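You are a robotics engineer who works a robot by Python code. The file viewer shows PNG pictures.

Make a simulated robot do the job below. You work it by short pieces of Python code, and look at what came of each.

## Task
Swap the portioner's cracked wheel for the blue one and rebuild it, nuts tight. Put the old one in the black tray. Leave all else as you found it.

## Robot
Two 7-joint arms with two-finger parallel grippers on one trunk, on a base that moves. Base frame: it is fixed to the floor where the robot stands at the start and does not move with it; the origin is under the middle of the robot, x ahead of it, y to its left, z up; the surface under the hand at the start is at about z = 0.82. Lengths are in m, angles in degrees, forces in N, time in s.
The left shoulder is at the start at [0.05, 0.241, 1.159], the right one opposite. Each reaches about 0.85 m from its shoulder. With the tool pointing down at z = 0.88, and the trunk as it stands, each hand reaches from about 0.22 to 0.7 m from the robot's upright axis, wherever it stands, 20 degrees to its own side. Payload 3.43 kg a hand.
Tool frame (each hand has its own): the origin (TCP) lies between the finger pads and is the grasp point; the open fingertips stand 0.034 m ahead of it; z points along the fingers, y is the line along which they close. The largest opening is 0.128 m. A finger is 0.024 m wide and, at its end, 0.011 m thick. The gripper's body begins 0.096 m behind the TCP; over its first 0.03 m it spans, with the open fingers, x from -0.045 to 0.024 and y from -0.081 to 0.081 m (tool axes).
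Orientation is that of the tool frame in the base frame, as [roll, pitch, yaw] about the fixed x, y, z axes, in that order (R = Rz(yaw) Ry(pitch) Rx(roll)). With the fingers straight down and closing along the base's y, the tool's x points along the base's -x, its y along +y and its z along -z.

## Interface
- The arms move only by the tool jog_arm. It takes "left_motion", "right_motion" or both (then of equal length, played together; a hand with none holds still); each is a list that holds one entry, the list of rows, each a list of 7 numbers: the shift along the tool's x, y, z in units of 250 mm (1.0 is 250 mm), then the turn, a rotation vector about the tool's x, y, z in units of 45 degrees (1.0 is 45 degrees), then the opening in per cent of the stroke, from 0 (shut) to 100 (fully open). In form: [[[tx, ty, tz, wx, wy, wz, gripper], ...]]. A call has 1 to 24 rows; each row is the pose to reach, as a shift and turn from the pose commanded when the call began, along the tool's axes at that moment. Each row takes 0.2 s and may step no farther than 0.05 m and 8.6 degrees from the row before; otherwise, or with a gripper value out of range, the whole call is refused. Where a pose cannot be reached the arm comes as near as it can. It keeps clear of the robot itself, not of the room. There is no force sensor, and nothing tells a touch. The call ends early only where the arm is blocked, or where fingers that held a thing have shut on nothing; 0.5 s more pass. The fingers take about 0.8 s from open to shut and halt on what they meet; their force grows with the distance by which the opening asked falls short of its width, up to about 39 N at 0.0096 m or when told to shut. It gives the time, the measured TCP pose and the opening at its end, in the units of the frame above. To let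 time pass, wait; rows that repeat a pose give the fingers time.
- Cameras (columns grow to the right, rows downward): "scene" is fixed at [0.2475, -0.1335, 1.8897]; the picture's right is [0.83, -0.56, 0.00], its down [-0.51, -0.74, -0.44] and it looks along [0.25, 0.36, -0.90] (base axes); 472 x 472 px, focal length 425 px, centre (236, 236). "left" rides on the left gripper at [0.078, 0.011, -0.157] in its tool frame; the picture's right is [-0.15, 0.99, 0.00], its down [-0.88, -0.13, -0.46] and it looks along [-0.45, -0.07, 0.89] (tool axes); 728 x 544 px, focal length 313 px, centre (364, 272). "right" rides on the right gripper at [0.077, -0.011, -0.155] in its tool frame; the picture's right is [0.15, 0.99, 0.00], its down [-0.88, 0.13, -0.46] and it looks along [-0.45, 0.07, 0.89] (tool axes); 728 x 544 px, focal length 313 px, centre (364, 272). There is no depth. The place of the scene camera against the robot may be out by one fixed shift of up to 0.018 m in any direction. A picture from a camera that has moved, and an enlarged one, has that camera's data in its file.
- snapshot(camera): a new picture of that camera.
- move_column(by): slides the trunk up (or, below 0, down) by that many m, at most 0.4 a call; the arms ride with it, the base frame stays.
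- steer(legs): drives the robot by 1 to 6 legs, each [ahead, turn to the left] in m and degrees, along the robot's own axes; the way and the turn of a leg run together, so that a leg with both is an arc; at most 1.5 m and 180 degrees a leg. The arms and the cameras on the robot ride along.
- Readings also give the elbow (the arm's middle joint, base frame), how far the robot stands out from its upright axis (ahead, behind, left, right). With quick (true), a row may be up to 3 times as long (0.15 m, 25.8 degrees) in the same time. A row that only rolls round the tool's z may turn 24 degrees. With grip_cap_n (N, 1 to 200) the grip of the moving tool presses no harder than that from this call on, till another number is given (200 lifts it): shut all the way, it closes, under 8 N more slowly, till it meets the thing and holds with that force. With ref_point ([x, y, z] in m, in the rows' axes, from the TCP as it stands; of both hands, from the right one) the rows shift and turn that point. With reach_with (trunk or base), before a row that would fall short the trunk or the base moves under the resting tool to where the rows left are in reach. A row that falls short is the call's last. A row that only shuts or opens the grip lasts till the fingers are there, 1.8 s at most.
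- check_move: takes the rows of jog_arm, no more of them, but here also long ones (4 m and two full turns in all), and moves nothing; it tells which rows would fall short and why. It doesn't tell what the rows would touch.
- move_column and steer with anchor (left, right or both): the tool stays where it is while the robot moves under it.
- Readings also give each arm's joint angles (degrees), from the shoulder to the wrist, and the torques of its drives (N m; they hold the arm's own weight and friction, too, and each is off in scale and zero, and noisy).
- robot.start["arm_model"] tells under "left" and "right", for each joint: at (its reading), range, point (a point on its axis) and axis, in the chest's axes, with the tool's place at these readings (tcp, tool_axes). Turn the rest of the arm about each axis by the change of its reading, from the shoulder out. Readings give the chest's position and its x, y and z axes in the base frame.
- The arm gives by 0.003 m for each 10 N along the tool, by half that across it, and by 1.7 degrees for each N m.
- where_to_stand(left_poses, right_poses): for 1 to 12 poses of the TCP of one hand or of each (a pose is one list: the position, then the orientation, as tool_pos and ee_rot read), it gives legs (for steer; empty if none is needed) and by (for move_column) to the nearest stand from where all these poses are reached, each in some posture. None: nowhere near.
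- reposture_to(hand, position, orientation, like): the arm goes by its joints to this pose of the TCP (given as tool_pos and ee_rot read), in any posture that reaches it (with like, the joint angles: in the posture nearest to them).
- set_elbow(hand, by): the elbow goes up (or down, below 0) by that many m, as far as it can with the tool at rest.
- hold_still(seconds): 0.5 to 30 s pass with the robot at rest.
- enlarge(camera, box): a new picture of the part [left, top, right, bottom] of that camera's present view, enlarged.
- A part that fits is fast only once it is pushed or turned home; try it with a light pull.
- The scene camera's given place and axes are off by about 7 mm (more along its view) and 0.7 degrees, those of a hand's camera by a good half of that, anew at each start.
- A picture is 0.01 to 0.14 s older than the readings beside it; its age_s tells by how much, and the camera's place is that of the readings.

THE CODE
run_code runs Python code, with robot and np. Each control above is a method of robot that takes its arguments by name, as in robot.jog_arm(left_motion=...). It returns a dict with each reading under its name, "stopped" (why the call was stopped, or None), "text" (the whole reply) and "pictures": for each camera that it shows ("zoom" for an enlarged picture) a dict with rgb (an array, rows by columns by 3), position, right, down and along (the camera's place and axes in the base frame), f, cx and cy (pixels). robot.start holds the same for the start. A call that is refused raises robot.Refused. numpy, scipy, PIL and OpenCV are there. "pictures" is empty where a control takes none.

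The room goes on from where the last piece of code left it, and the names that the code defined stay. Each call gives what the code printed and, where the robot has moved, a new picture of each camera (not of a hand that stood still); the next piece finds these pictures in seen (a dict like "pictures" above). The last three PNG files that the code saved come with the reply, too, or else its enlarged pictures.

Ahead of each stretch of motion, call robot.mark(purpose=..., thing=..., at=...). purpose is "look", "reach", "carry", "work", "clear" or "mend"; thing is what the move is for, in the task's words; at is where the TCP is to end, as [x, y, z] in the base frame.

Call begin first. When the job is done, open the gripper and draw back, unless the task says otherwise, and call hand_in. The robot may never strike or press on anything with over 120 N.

Request:
begin()

```text
The code runs in /workdir/runs/start0.
t: 0.0
left_tool_pos: [0.3277, 0.3536, 1.2256]
left_ee_rot: [-179.9, 0.0, 179.9]
left_opening: 0.1279
left_joint angles: [0.8, 131.4, 28.1, 99.1, 137.3, -104.8, 26.2]
left_joint torques: [6.71, 5.26, 4.5, -4.66, 0.0, 0.01, 0.0]
left_elbow: [0.0664, 0.4688, 1.3724]
right_tool_pos: [0.3729, 0.0177, 1.2617]
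right_ee_rot: [179.9, 0.1, -179.9]
right_opening: 0.128
right_joint angles: [136.3, 3.4, -89.6, 65.9, -47.3, 109.7, -109.7]
right_joint torques: [9.29, 2.56, 4.15, -3.61, 0.02, 0.06, -0.01]
right_elbow: [0.2666, -0.2386, 1.3828]
trunk travel left (down, up): [-0.33, 0.071]
robot x, y, heading: [-0.0005, -0.0014, 0.1]
stands out: [0.417, 0.28, 0.541, 0.299]
chest position: [0.0005, 0.0011, 1.159]
chest axes: [[1.0, 0.0, 0.0], [0.0, 1.0, 0.0], [0.0, 0.0, 1.0]]
at 0 s; pictures: scene, right, left
```

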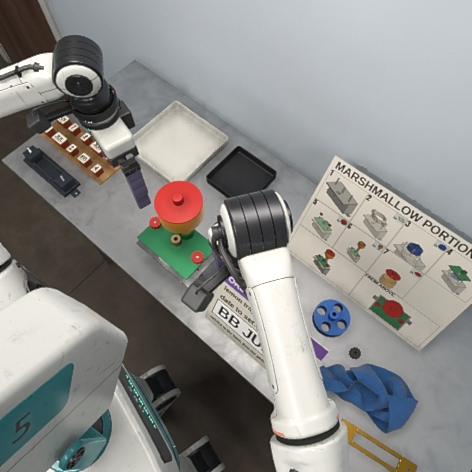

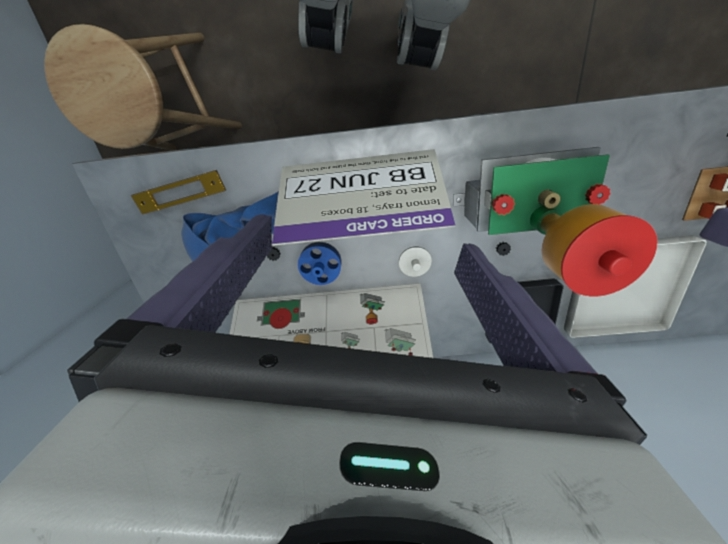

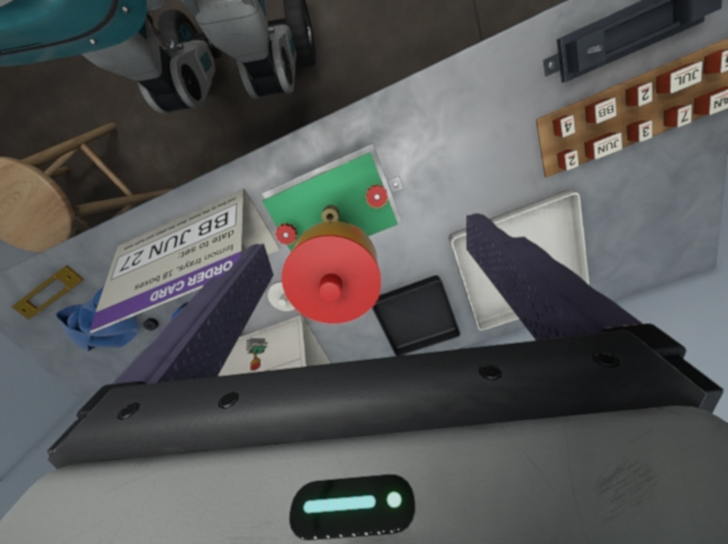

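```python
from PIL import Image
import json
print({k:(v if k not in('pictures','text') else '..') for k,v in robot.start.items()})
def Z(cam,box,name=None):
    r=robot.enlarge(camera=cam,box=box)
    p=r['pictures']['zoom']
    if name: Image.fromarray(p['rgb']).save(name)
    return p
z=Z('scene',[290,150,472,350],'a.png'); print(z['rgb'].shape,{k:v for k,v in z.items() if k!='rgb'})
Z('scene',[125,170,235,290],'b.png')
Z('right',[450,130,670,310],'c.png')
```

```text
{'stopped': None, 'text': '..', 't': 0.0, 'left_tool_pos': [0.3277, 0.3536, 1.2256], 'left_ee_rot': [-179.9, 0.0, 179.9], 'left_opening': 0.1279, 'left_joint angles': [0.8, 131.4, 28.1, 99.1, 137.3, -104.8, 26.2], 'left_joint torques': [6.71, 5.26, 4.5, -4.66, 0.0, 0.01, 0.0], 'left_elbow': [0.0664, 0.4688, 1.3724], 'right_tool_pos': [0.3729, 0.0177, 1.2617], 'right_ee_rot': [179.9, 0.1, -179.9], 'right_opening': 0.128, 'right_joint angles': [136.3, 3.4, -89.6, 65.9, -47.3, 109.7, -109.7], 'right_joint torques': [9.29, 2.56, 4.15, -3.61, 0.02, 0.06, -0.01], 'right_elbow': [0.2666, -0.2386, 1.3828], 'trunk travel left (down, up)': [-0.33, 0.071], 'robot x, y, heading': [-0.0005, -0.0014, 0.1], 'stands out': [0.417, 0.28, 0.541, 0.299], 'chest position': [0.0005, 0.0011, 1.159], 'chest axes': [[1.0, 0.0, 0.0], [0.0, 1.0, 0.0], [0.0, 0.0, 1.0]], 'pictures': '..', 'arm_model': {'left': {'at': [0.78, 131.37, 28.08, 99.07, 137.27, -104.83, 26.16], 'range': [[-66.0, 170.0], [-23.0, 147.0], [-147.0, 147.0], [2.0, 144.0], [-164.0, 164.0], [-115.0, 115.0], [-172.0, 172.0]], 'point': [[0.05, 0.1767, 0.0], [0.05, 0.2411, 0.0], [0.0492, 0.3109, 0.0615], [0.0648, 0.4676, 0.2122], [0.1507, 0.4406, 0.251], [0.3277, 0.3538, 0.3033], [0.3278, 0.3538, 0.2483]], 'axis': [[0.0, -1.0, 0.0], [0.9999, 0.0, 0.0136], [0.009, -0.7505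, -0.6608], [0.4796, 0.5831, -0.6557], [-0.8679, 0.4255, -0.2565], [-0.4401, -0.8979, -0.0003], [-0.0006, 0.0, 1.0]], 'slides': [False, False, False, False, False, False, False], 'tcp': [0.3279, 0.3538, 0.0673], 'tool_axes': [[-1.0, -0.0008, -0.0006], [-0.0008, 1.0, 0.0], [0.0006, 0.0, -1.0]]}, 'right': {'at': [136.27, 3.41, -89.62, 65.86, -47.3, 109.66, -109.68], 'range': [[-66.0, 170.0], [-23.0, 147.0], [-147.0, 147.0], [2.0, 144.0], [-164.0, 164.0], [-115.0, 115.0], [-172.0, 172.0]], 'point': [[0.05, -0.1768, 0.0], [0.05, -0.2412, 0.0], [0.1142, -0.2467, 0.0671], [0.2647, -0.2396, 0.2245], [0.3072, -0.1638, 0.2698], [0.3716, 0.0171, 0.3388], [0.3717, 0.0172, 0.2838]], 'axis': [[0.0, -1.0, 0.0], [0.7226, 0.0, -0.6913], [0.6901, -0.0595, 0.7213], [-0.7228, -0.0066, 0.691], [0.3155, 0.8866, 0.3384], [-0.942, 0.3355, -0.0009], [0.0015, 0.0016, -1.0]], 'slides': [False, False, False, False, False, False, False], 'tcp': [0.3719, 0.0175, 0.1028], 'tool_axes': [[-1.0, -0.0014, -0.0015], [-0.0014, 1.0, 0.0016], [0.0015, 0.0016, -1.0]]}}}
(472, 472, 3) {'position': array([ 0.2475, -0.1335,  1.8897]), 'right': array([ 0.8253, -0.5647,  0.    ]), 'down': array([-0.5084, -0.7429, -0.4355]), 'along': array([ 0.246 ,  0.3594, -0.9002]), 'f': 1003.4, 'cx': -85.0, 'cy': 203.0, 'age_s': 0.095}
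at 0 s; pictures: a.png, b.png, c.png
```

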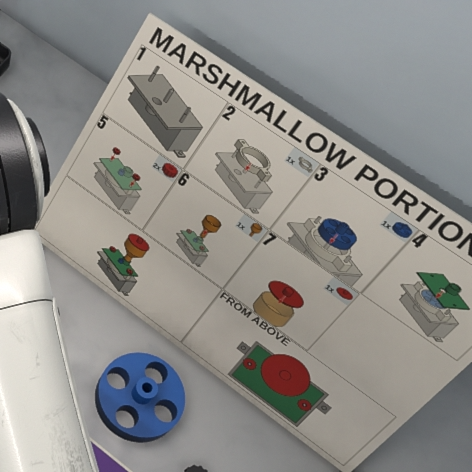

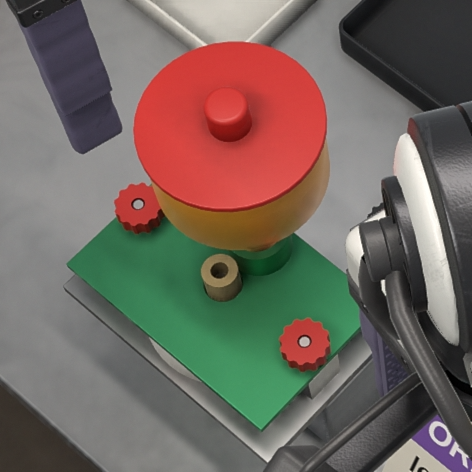

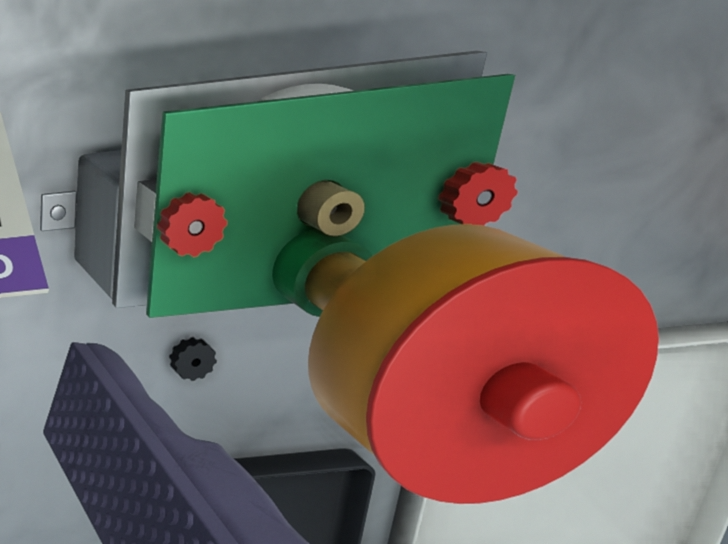

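```python
def ZZ(cam,box,name,s=2):
    p=Z(cam,box)
    im=Image.fromarray(p['rgb']); im=im.resize((im.width*s,im.height*s),Image.LANCZOS); im.save(name); return p
ZZ('scene',[322,165,402,245],'a.png')
ZZ('scene',[392,205,472,295],'b.png')
ZZ('scene',[305,205,385,285],'c.png')
```

```text
at 0 s; pictures: a.png, b.png, c.png
```

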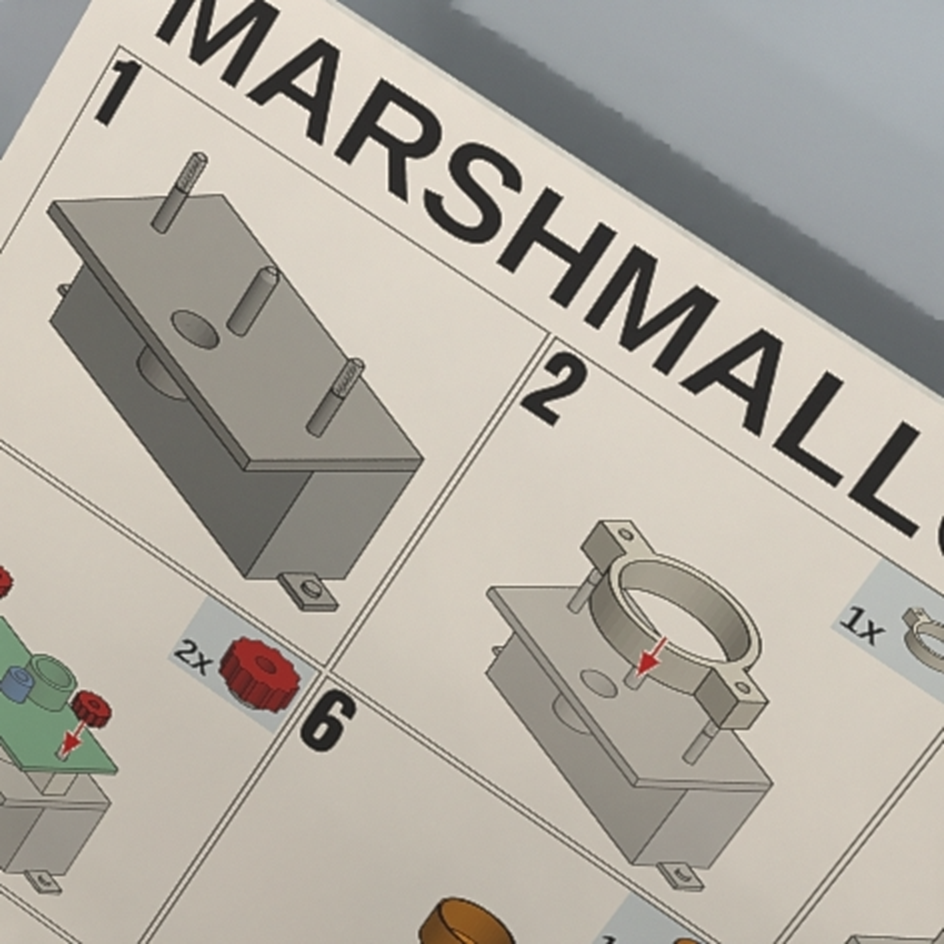

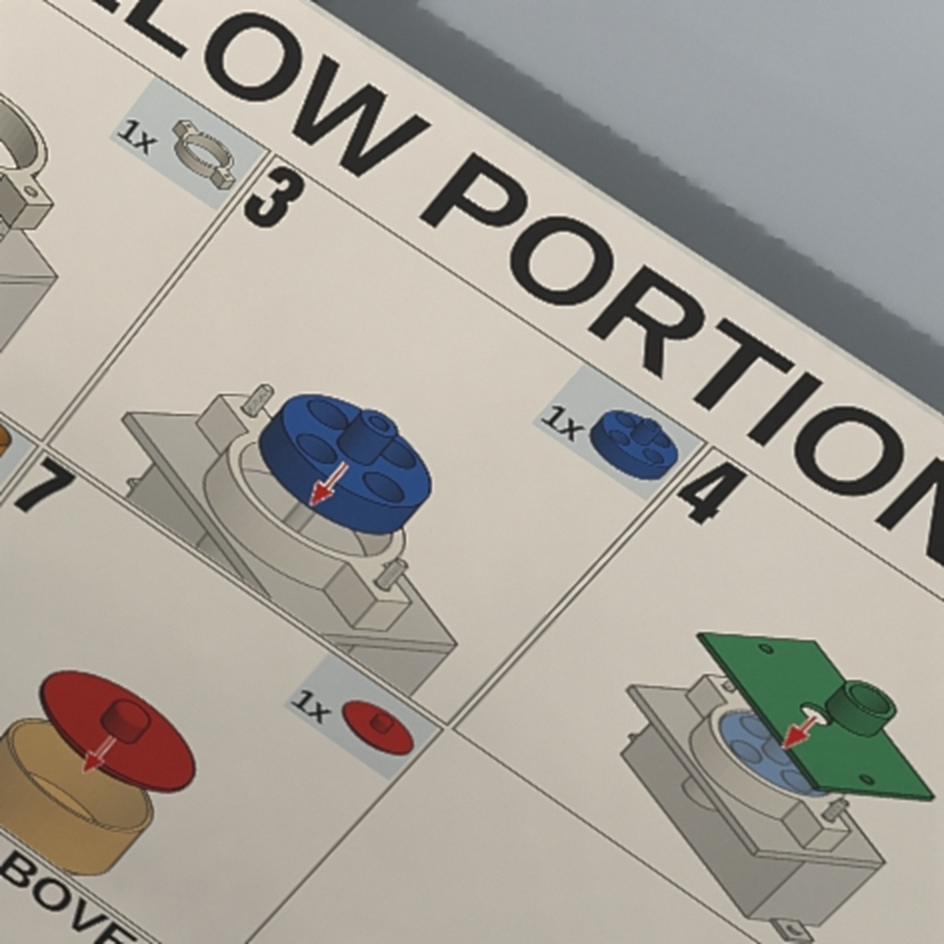

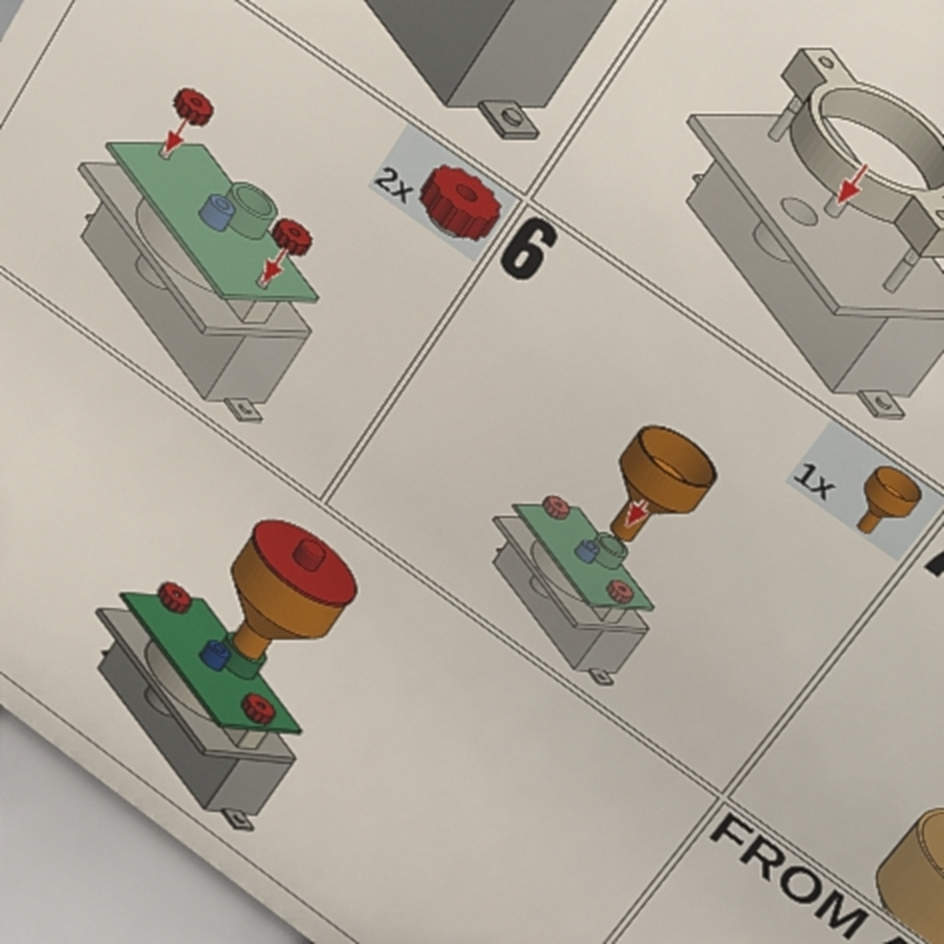

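```python
ZZ('scene',[345,250,425,330],'a.png')
ZZ('scene',[0,60,300,300],'b.png')
ZZ('right',[250,200,550,330],'c.png')
```

```text
at 0 s; pictures: a.png, b.png, c.png
```

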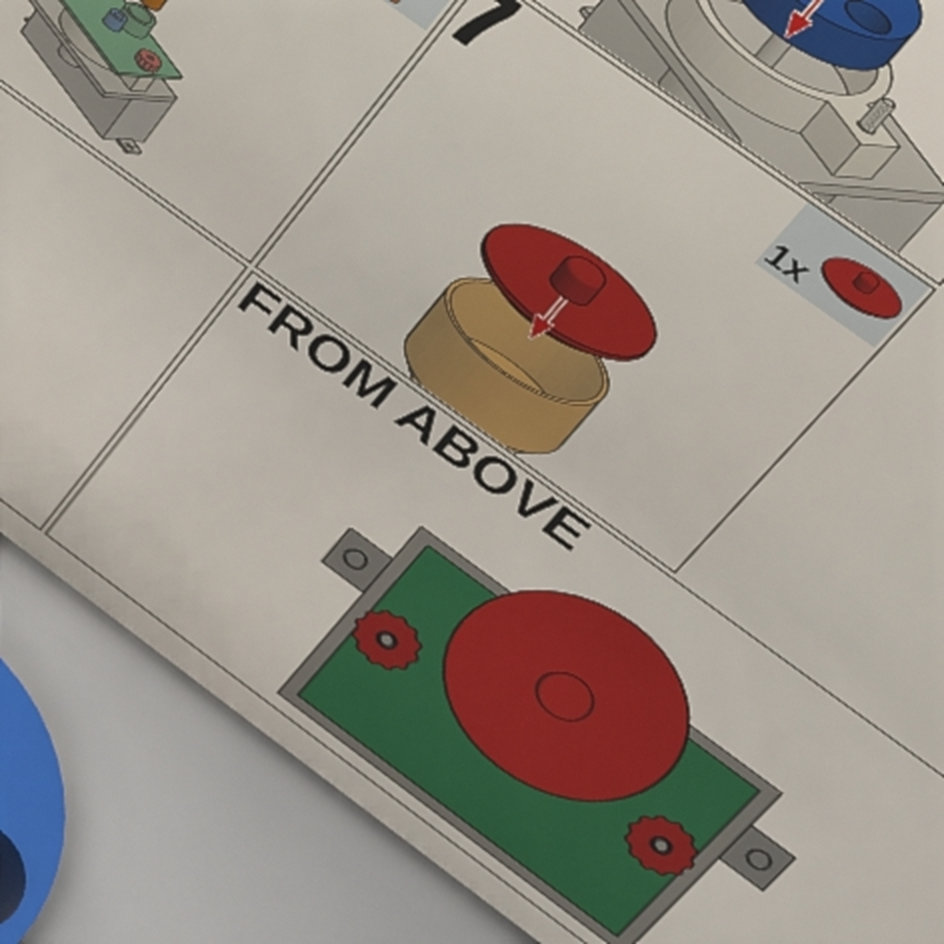

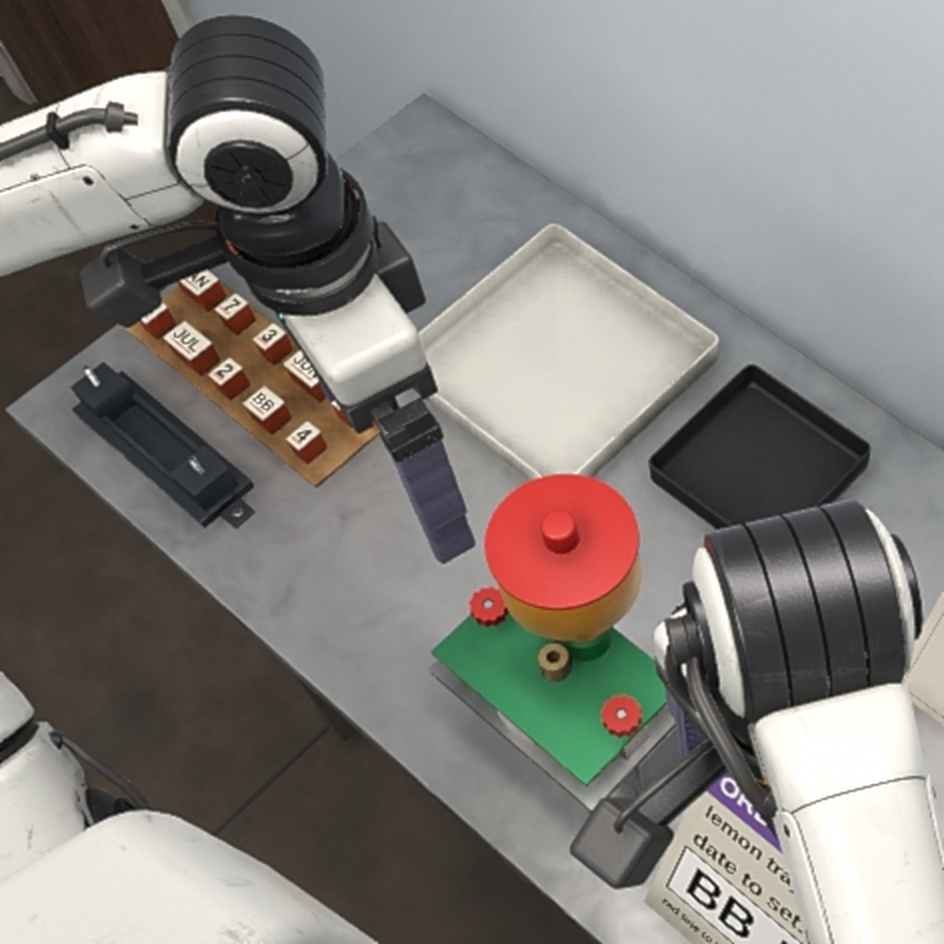

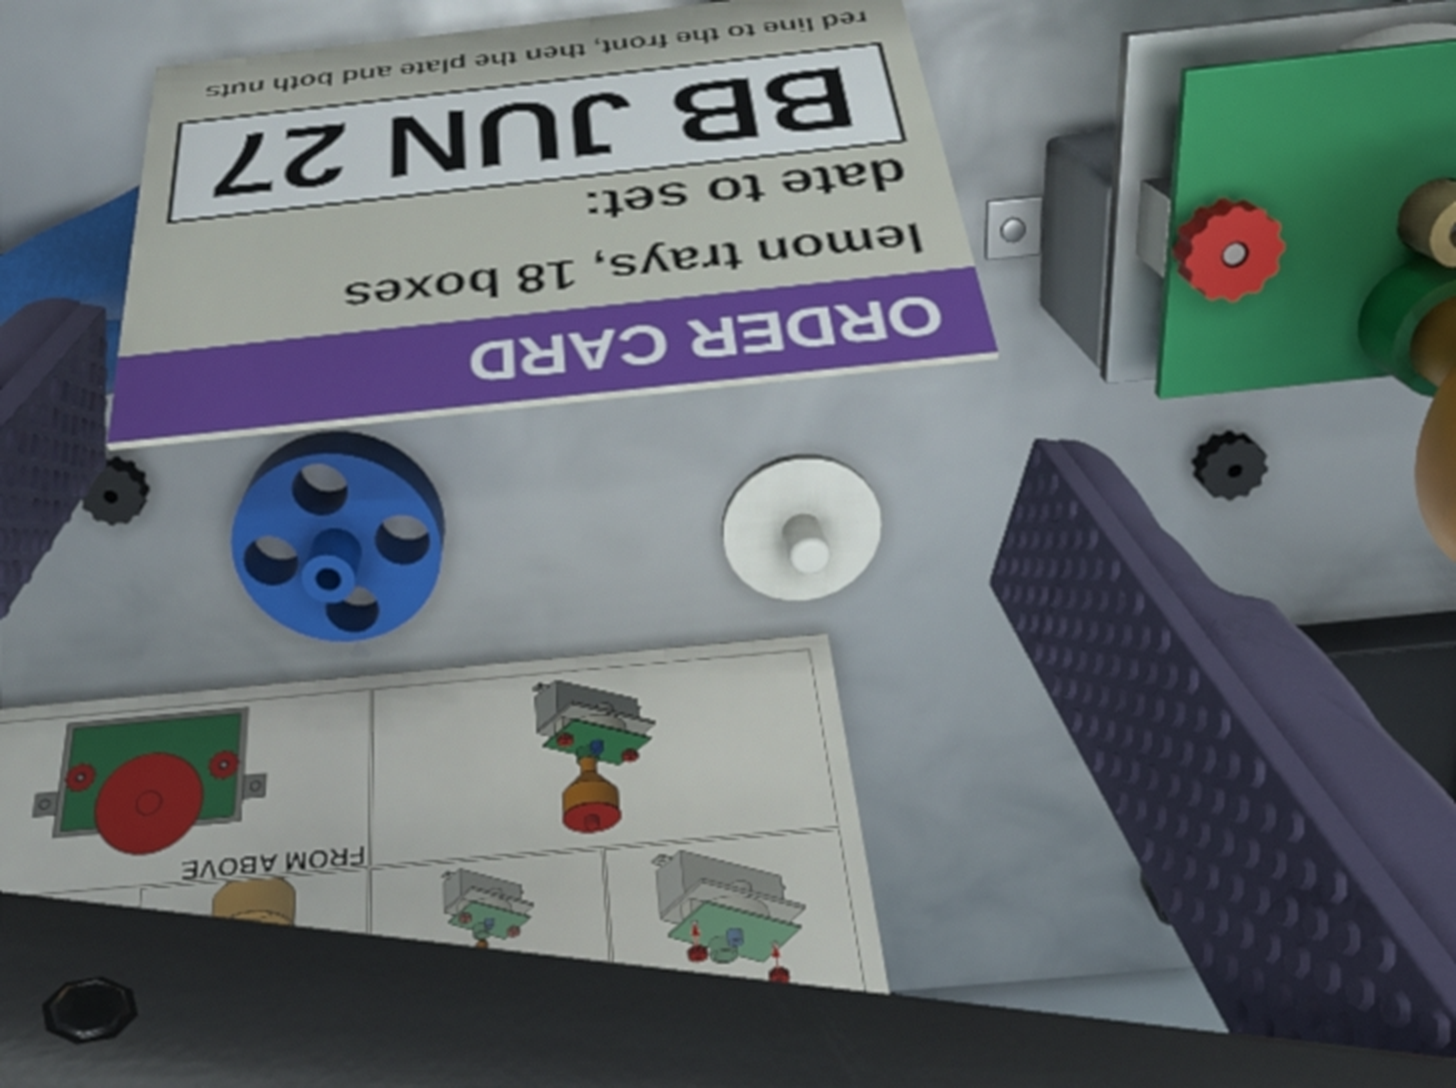

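```python
ZZ('left',[240,130,420,330],'a.png')
ZZ('left',[360,170,620,370],'b.png')
ZZ('scene',[295,280,375,370],'c.png')
```

```text
at 0 s; pictures: a.png, b.png, c.png
```

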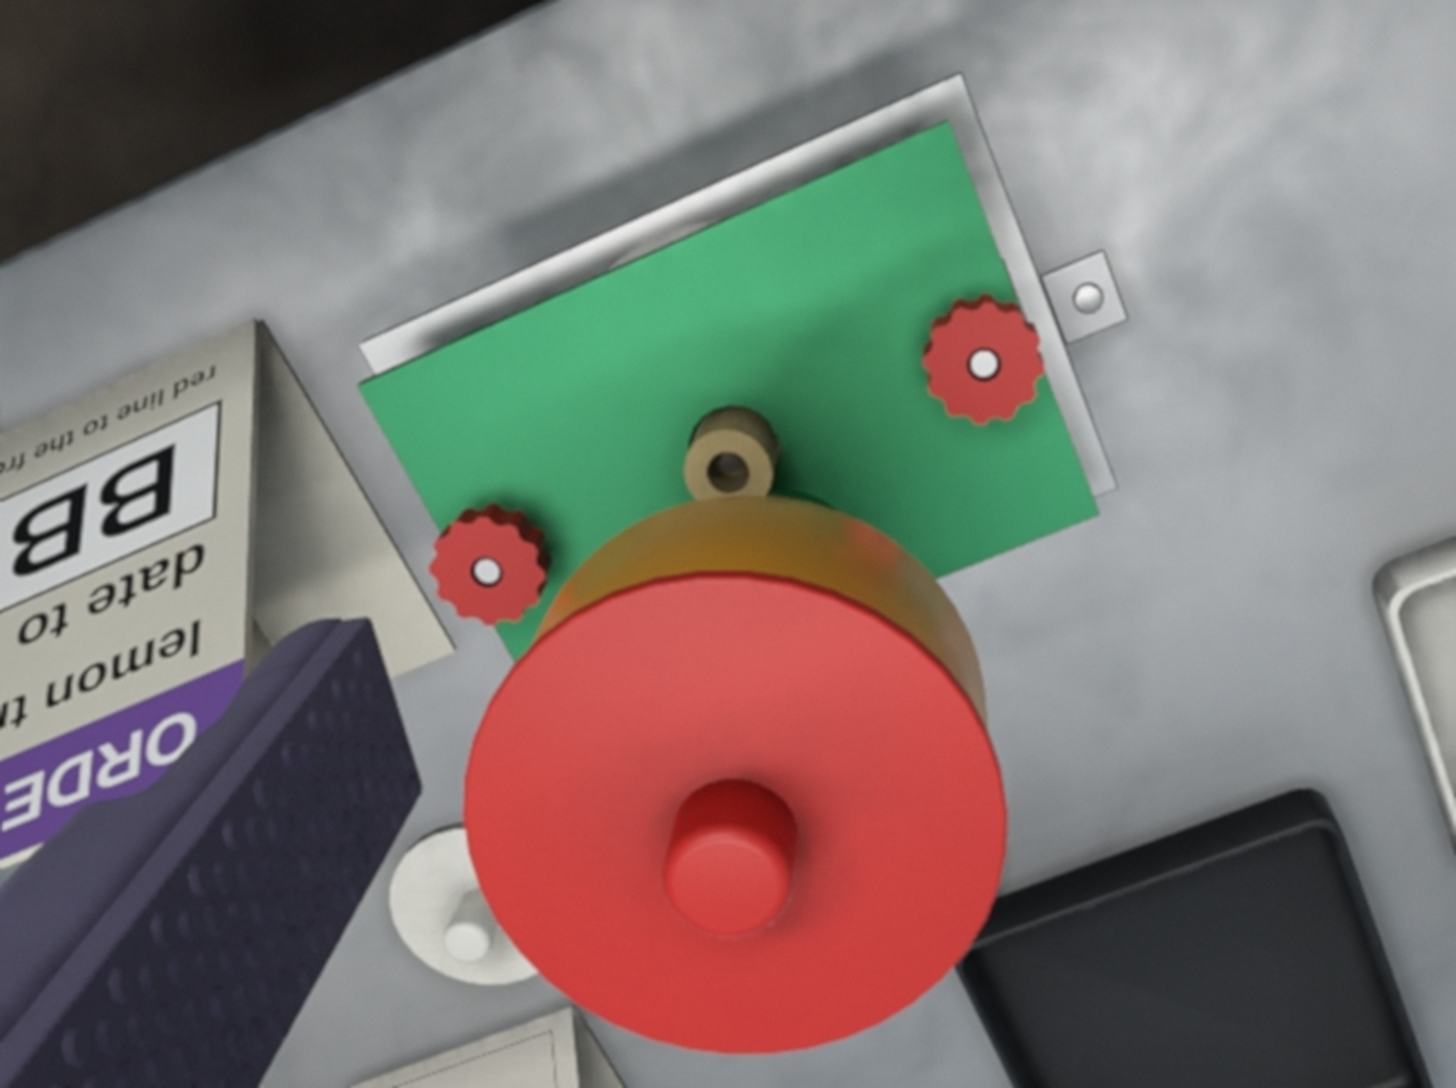

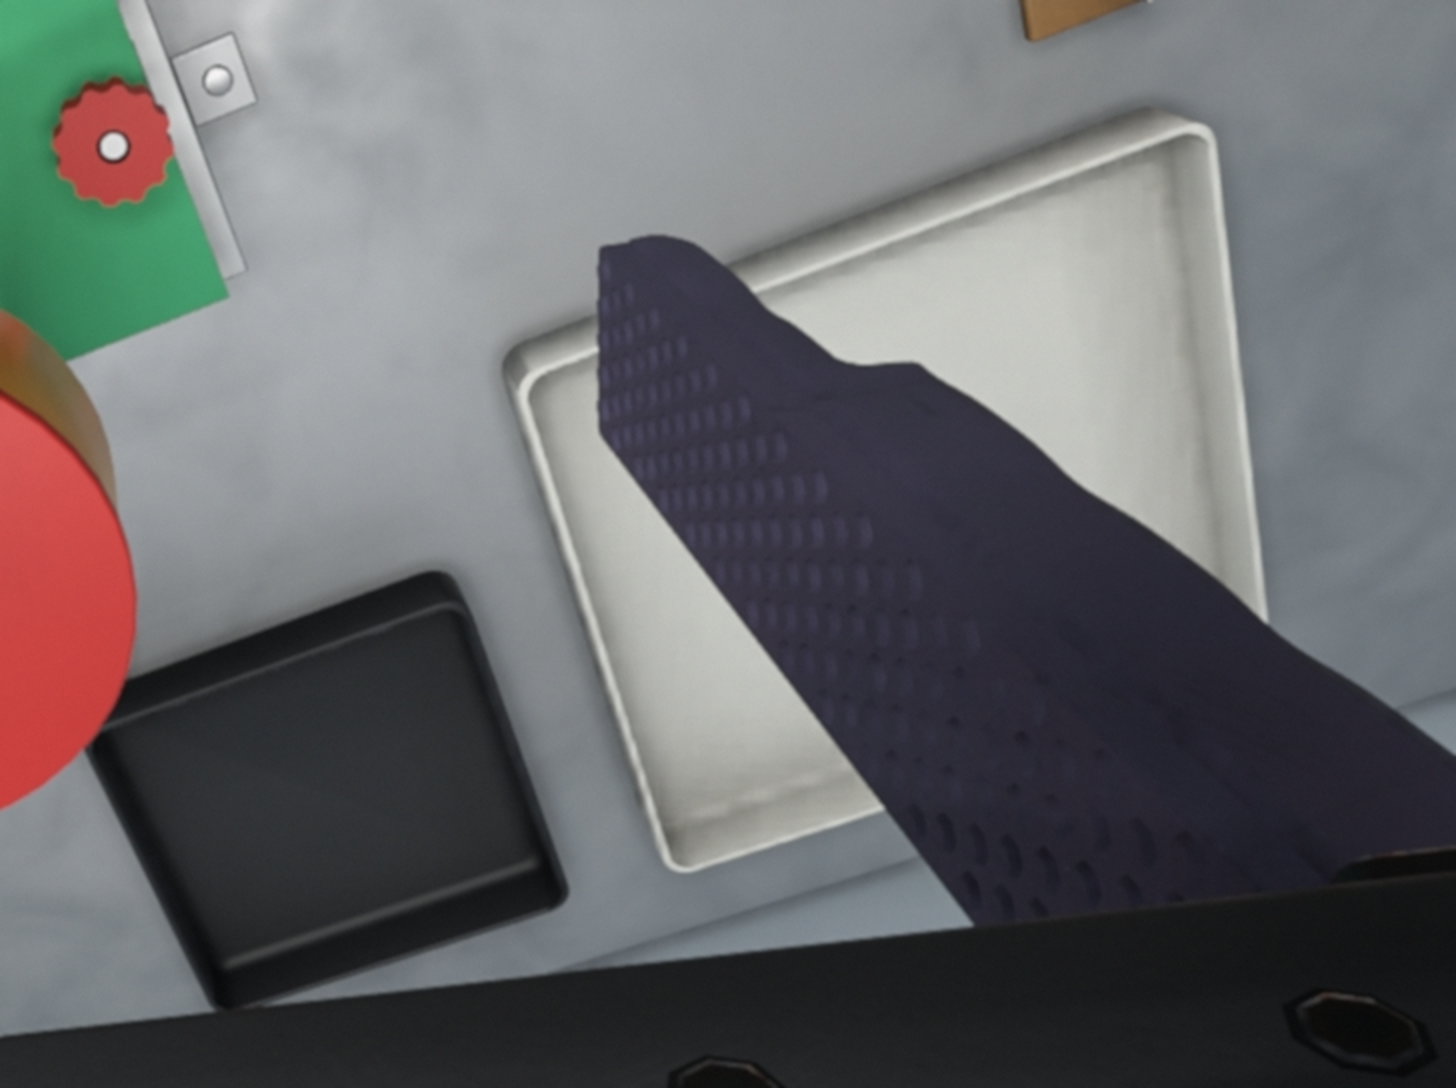

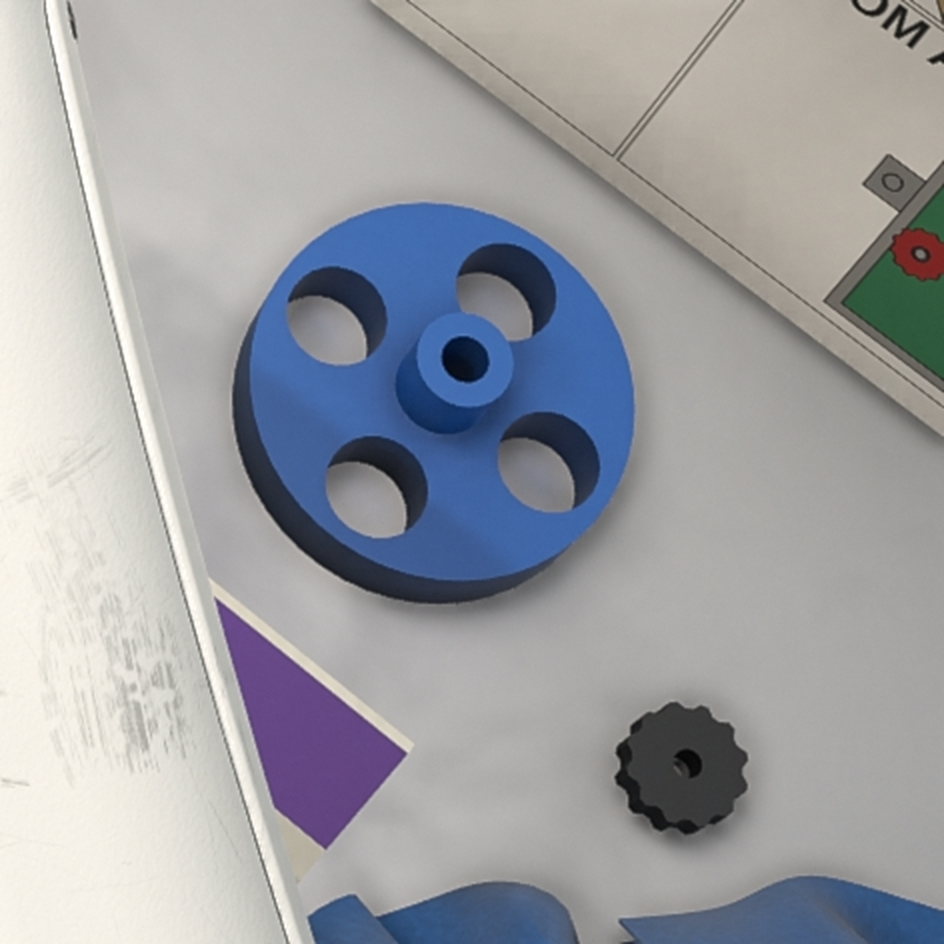

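```python
import cv2
from scipy.spatial.transform import Rotation as Rot, Slerp
from scipy.optimize import least_squares
from PIL import ImageDraw
np.set_printoptions(precision=4,suppress=True,linewidth=150)
PICS={}
def ZZ(cam,box,name,s=2,key=None):
    p=dict(Z(cam,box))
    im=Image.fromarray(p['rgb']); im=im.resize((int(im.width*s),int(im.height*s)),Image.LANCZOS)
    if name: im.save(name)
    p['rgb']=np.array(im); p['f']*=s; p['cx']*=s; p['cy']*=s; p['cam']=cam
    if key: PICS[key]=p
    return p
def ray(p,u,v):
    d=np.array(p['along'])+np.array(p['right'])*(u-p['cx'])/p['f']+np.array(p['down'])*(v-p['cy'])/p['f']
    return np.array(p['position'],float), d/np.linalg.norm(d)
def proj(p,X):
    d=np.array(X,float)-p['position']
    z=d@p['along']
    return np.stack([p['cx']+p['f']*(d@p['right'])/z, p['cy']+p['f']*(d@p['down'])/z],-1)
def onz(p,u,v,z):
    o,d=ray(p,u,v); return o+d*(z-o[2])/d[2]
def tri(obs):
    A=np.zeros((3,3));b=np.zeros(3);R=[]
    for p,u,v in obs:
        o,d=ray(p,u,v);M=np.eye(3)-np.outer(d,d);A+=M;b+=M@o;R.append((o,M))
    X=np.linalg.solve(A,b)
    return X,np.array([np.linalg.norm(M@(X-o)) for o,M in R])
S0=ZZ('scene',[125,175,235,285],'a.png',key='S0')
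R0=ZZ('right',[450,140,670,305],'b.png',key='R0')
L0=ZZ('left',[240,130,420,330],'c.png',key='L0')
for p in (S0,R0,L0): print({k:v for k,v in p.items() if k!='rgb'})
```

```text
{'position': array([ 0.2475, -0.1335,  1.8897]), 'right': array([ 0.8253, -0.5647,  0.    ]), 'down': array([-0.5084, -0.7429, -0.4355]), 'along': array([ 0.246 ,  0.3594, -0.9002]), 'f': 3648.6, 'cx': 952.6, 'cy': 523.4, 'age_s': 0.095, 'cam': 'scene'}
{'position': array([0.2947, 0.006 , 1.4163]), 'right': array([-0.1479,  0.989 , -0.0004]), 'down': array([0.8807, 0.1319, 0.455 ]), 'along': array([ 0.45  ,  0.067 , -0.8904]), 'f': 2061.0, 'cx': -564.4, 'cy': 870.4, 'age_s': 0.028, 'cam': 'right'}
{'position': array([0.2498, 0.3638, 1.3827]), 'right': array([ 0.145 ,  0.9894, -0.0002]), 'down': array([ 0.8803, -0.129 ,  0.4565]), 'along': array([ 0.4517, -0.0664, -0.8897]), 'f': 1700.4, 'cx': 913.0, 'cy': 772.4, 'age_s': 0.05, 'cam': 'left'}
at 0 s; pictures: a.png, b.png, c.png
```

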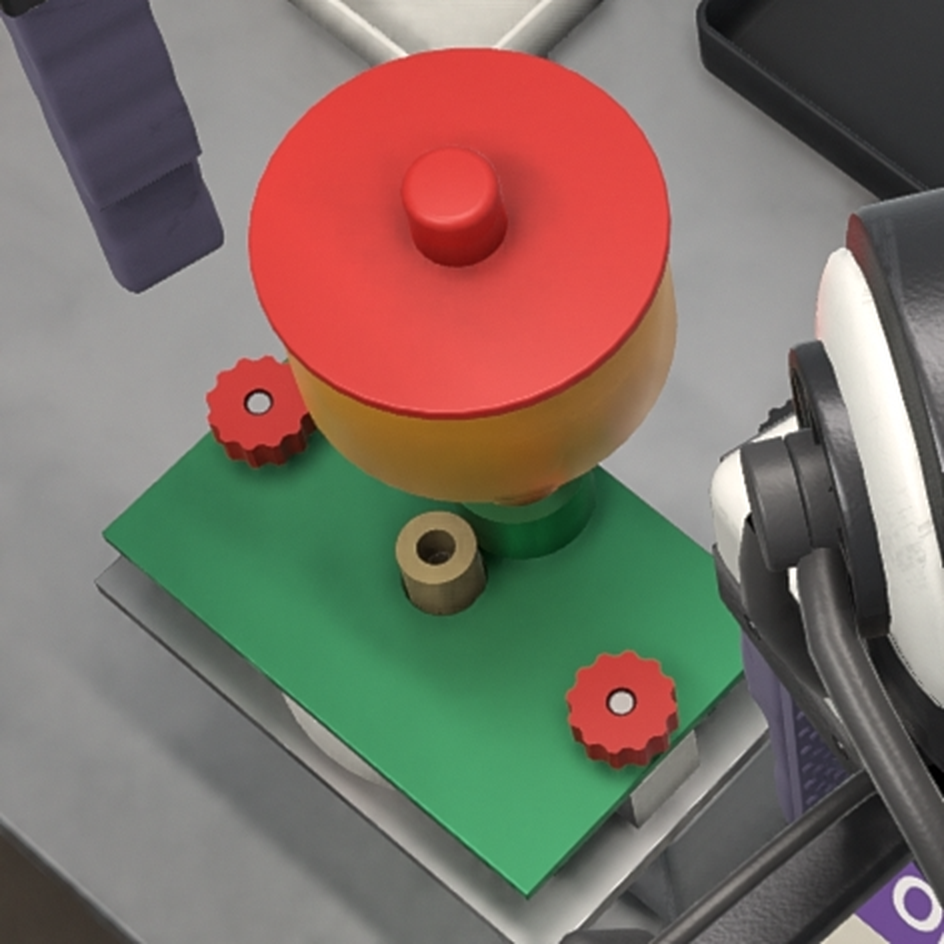

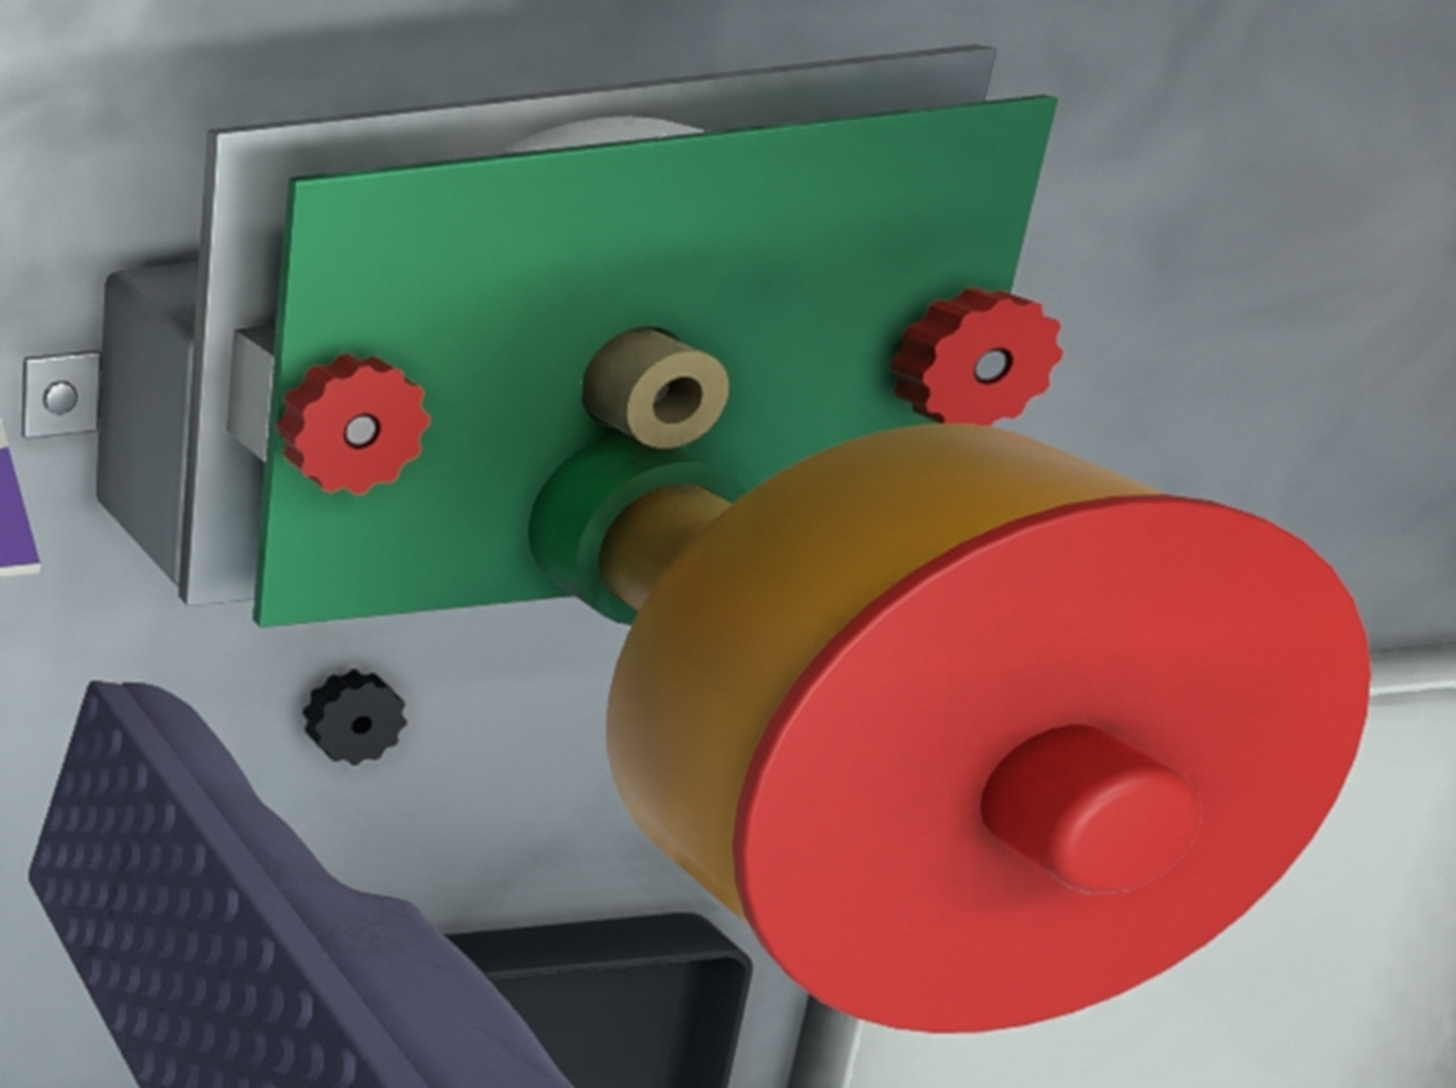

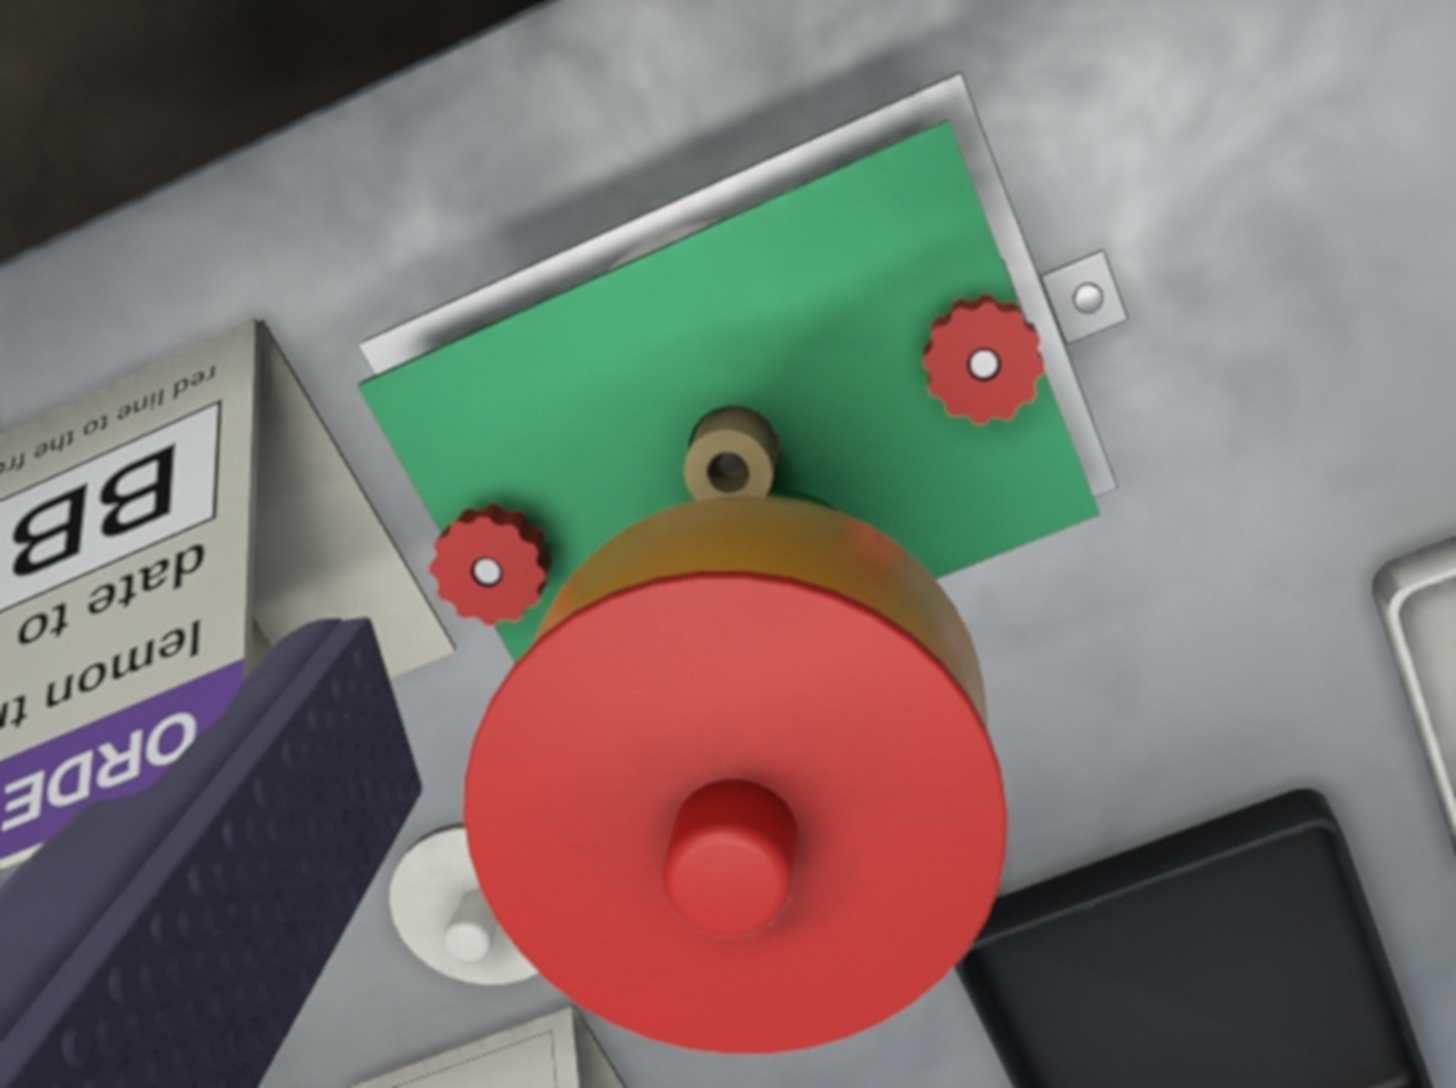

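```python
F={
'nutL':dict(S0=(259,403),R0=(992,366),L0=(983.5,364)),
'nutR':dict(S0=(621.5,702),R0=(361.5,430),L0=(486.5,571)),
'hub':dict(S0=(435.5,547),R0=(677.5,399),L0=(728,471)),
'knob':dict(S0=(450,185),R0=(1128,831),L0=(728,883)),
'gNL':dict(S0=(104,533),R0=(1056,99),L0=(948,121)),
'gNR':dict(S0=(527,892),R0=(295,181),L0=(358,385)),
'gFL':dict(L0=(1098,514)),
'gFR':dict(R0=(260,627)),
'pNL':dict(S0=(95,581),R0=(995,49),L0=(962,73)),
'pNR':dict(R0=(217,133),L0=(359,346)),
}
for k,o in F.items():
    if len(o)>=2:
        X,e=tri([(PICS[n],*uv) for n,uv in o.items()])
        X2,e2=tri([(PICS[n],*uv) for n,uv in o.items() if n!='S0'])
        print(k,X,e,X2,e2)
```

```text
nutL [0.3538 0.3687 0.9637] [0.0106 0.0083 0.0027] [0.353  0.3659 0.9557] [0.0019 0.0019]
nutR [0.3882 0.2331 0.9669] [0.0092 0.0077 0.0017] [0.387  0.2297 0.9602] [0.002 0.002]
hub [0.3709 0.3008 0.9666] [0.0101 0.0082 0.0021] [0.37   0.2976 0.9589] [0.002 0.002]
knob [0.4041 0.3105 1.1151] [0.011  0.0084 0.0035] [0.4033 0.3058 1.1102] [0.0024 0.0024]
gNL [0.2989 0.3673 0.9466] [0.0099 0.0078 0.0024] [0.2977 0.365  0.9376] [0.0012 0.0012]
gNR [0.3402 0.2076 0.9501] [0.0085 0.0072 0.0017] [0.3387 0.2041 0.9423] [0.0014 0.0014]
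pNL [0.2912 0.3723 0.9146] [0.0099 0.0081 0.0021] [0.29   0.3703 0.9046] [0.0015 0.0015]
pNR [0.3344 0.196  0.9104] [0.0018 0.0018] [0.3344 0.196  0.9104] [0.0018 0.0018]
at 0 s; pictures: none, as the robot has not moved
```

```python
ZZ('left',[210,225,330,315],'a.png',s=1.5,key='Lf1')
ZZ('left',[430,195,550,285],'b.png',s=1.5,key='Lf2')
ZZ('left',[0,0,728,544],'c.png',s=2,key='Lfull0')
```

```text
at 0 s; pictures: a.png, b.png, c.png
```

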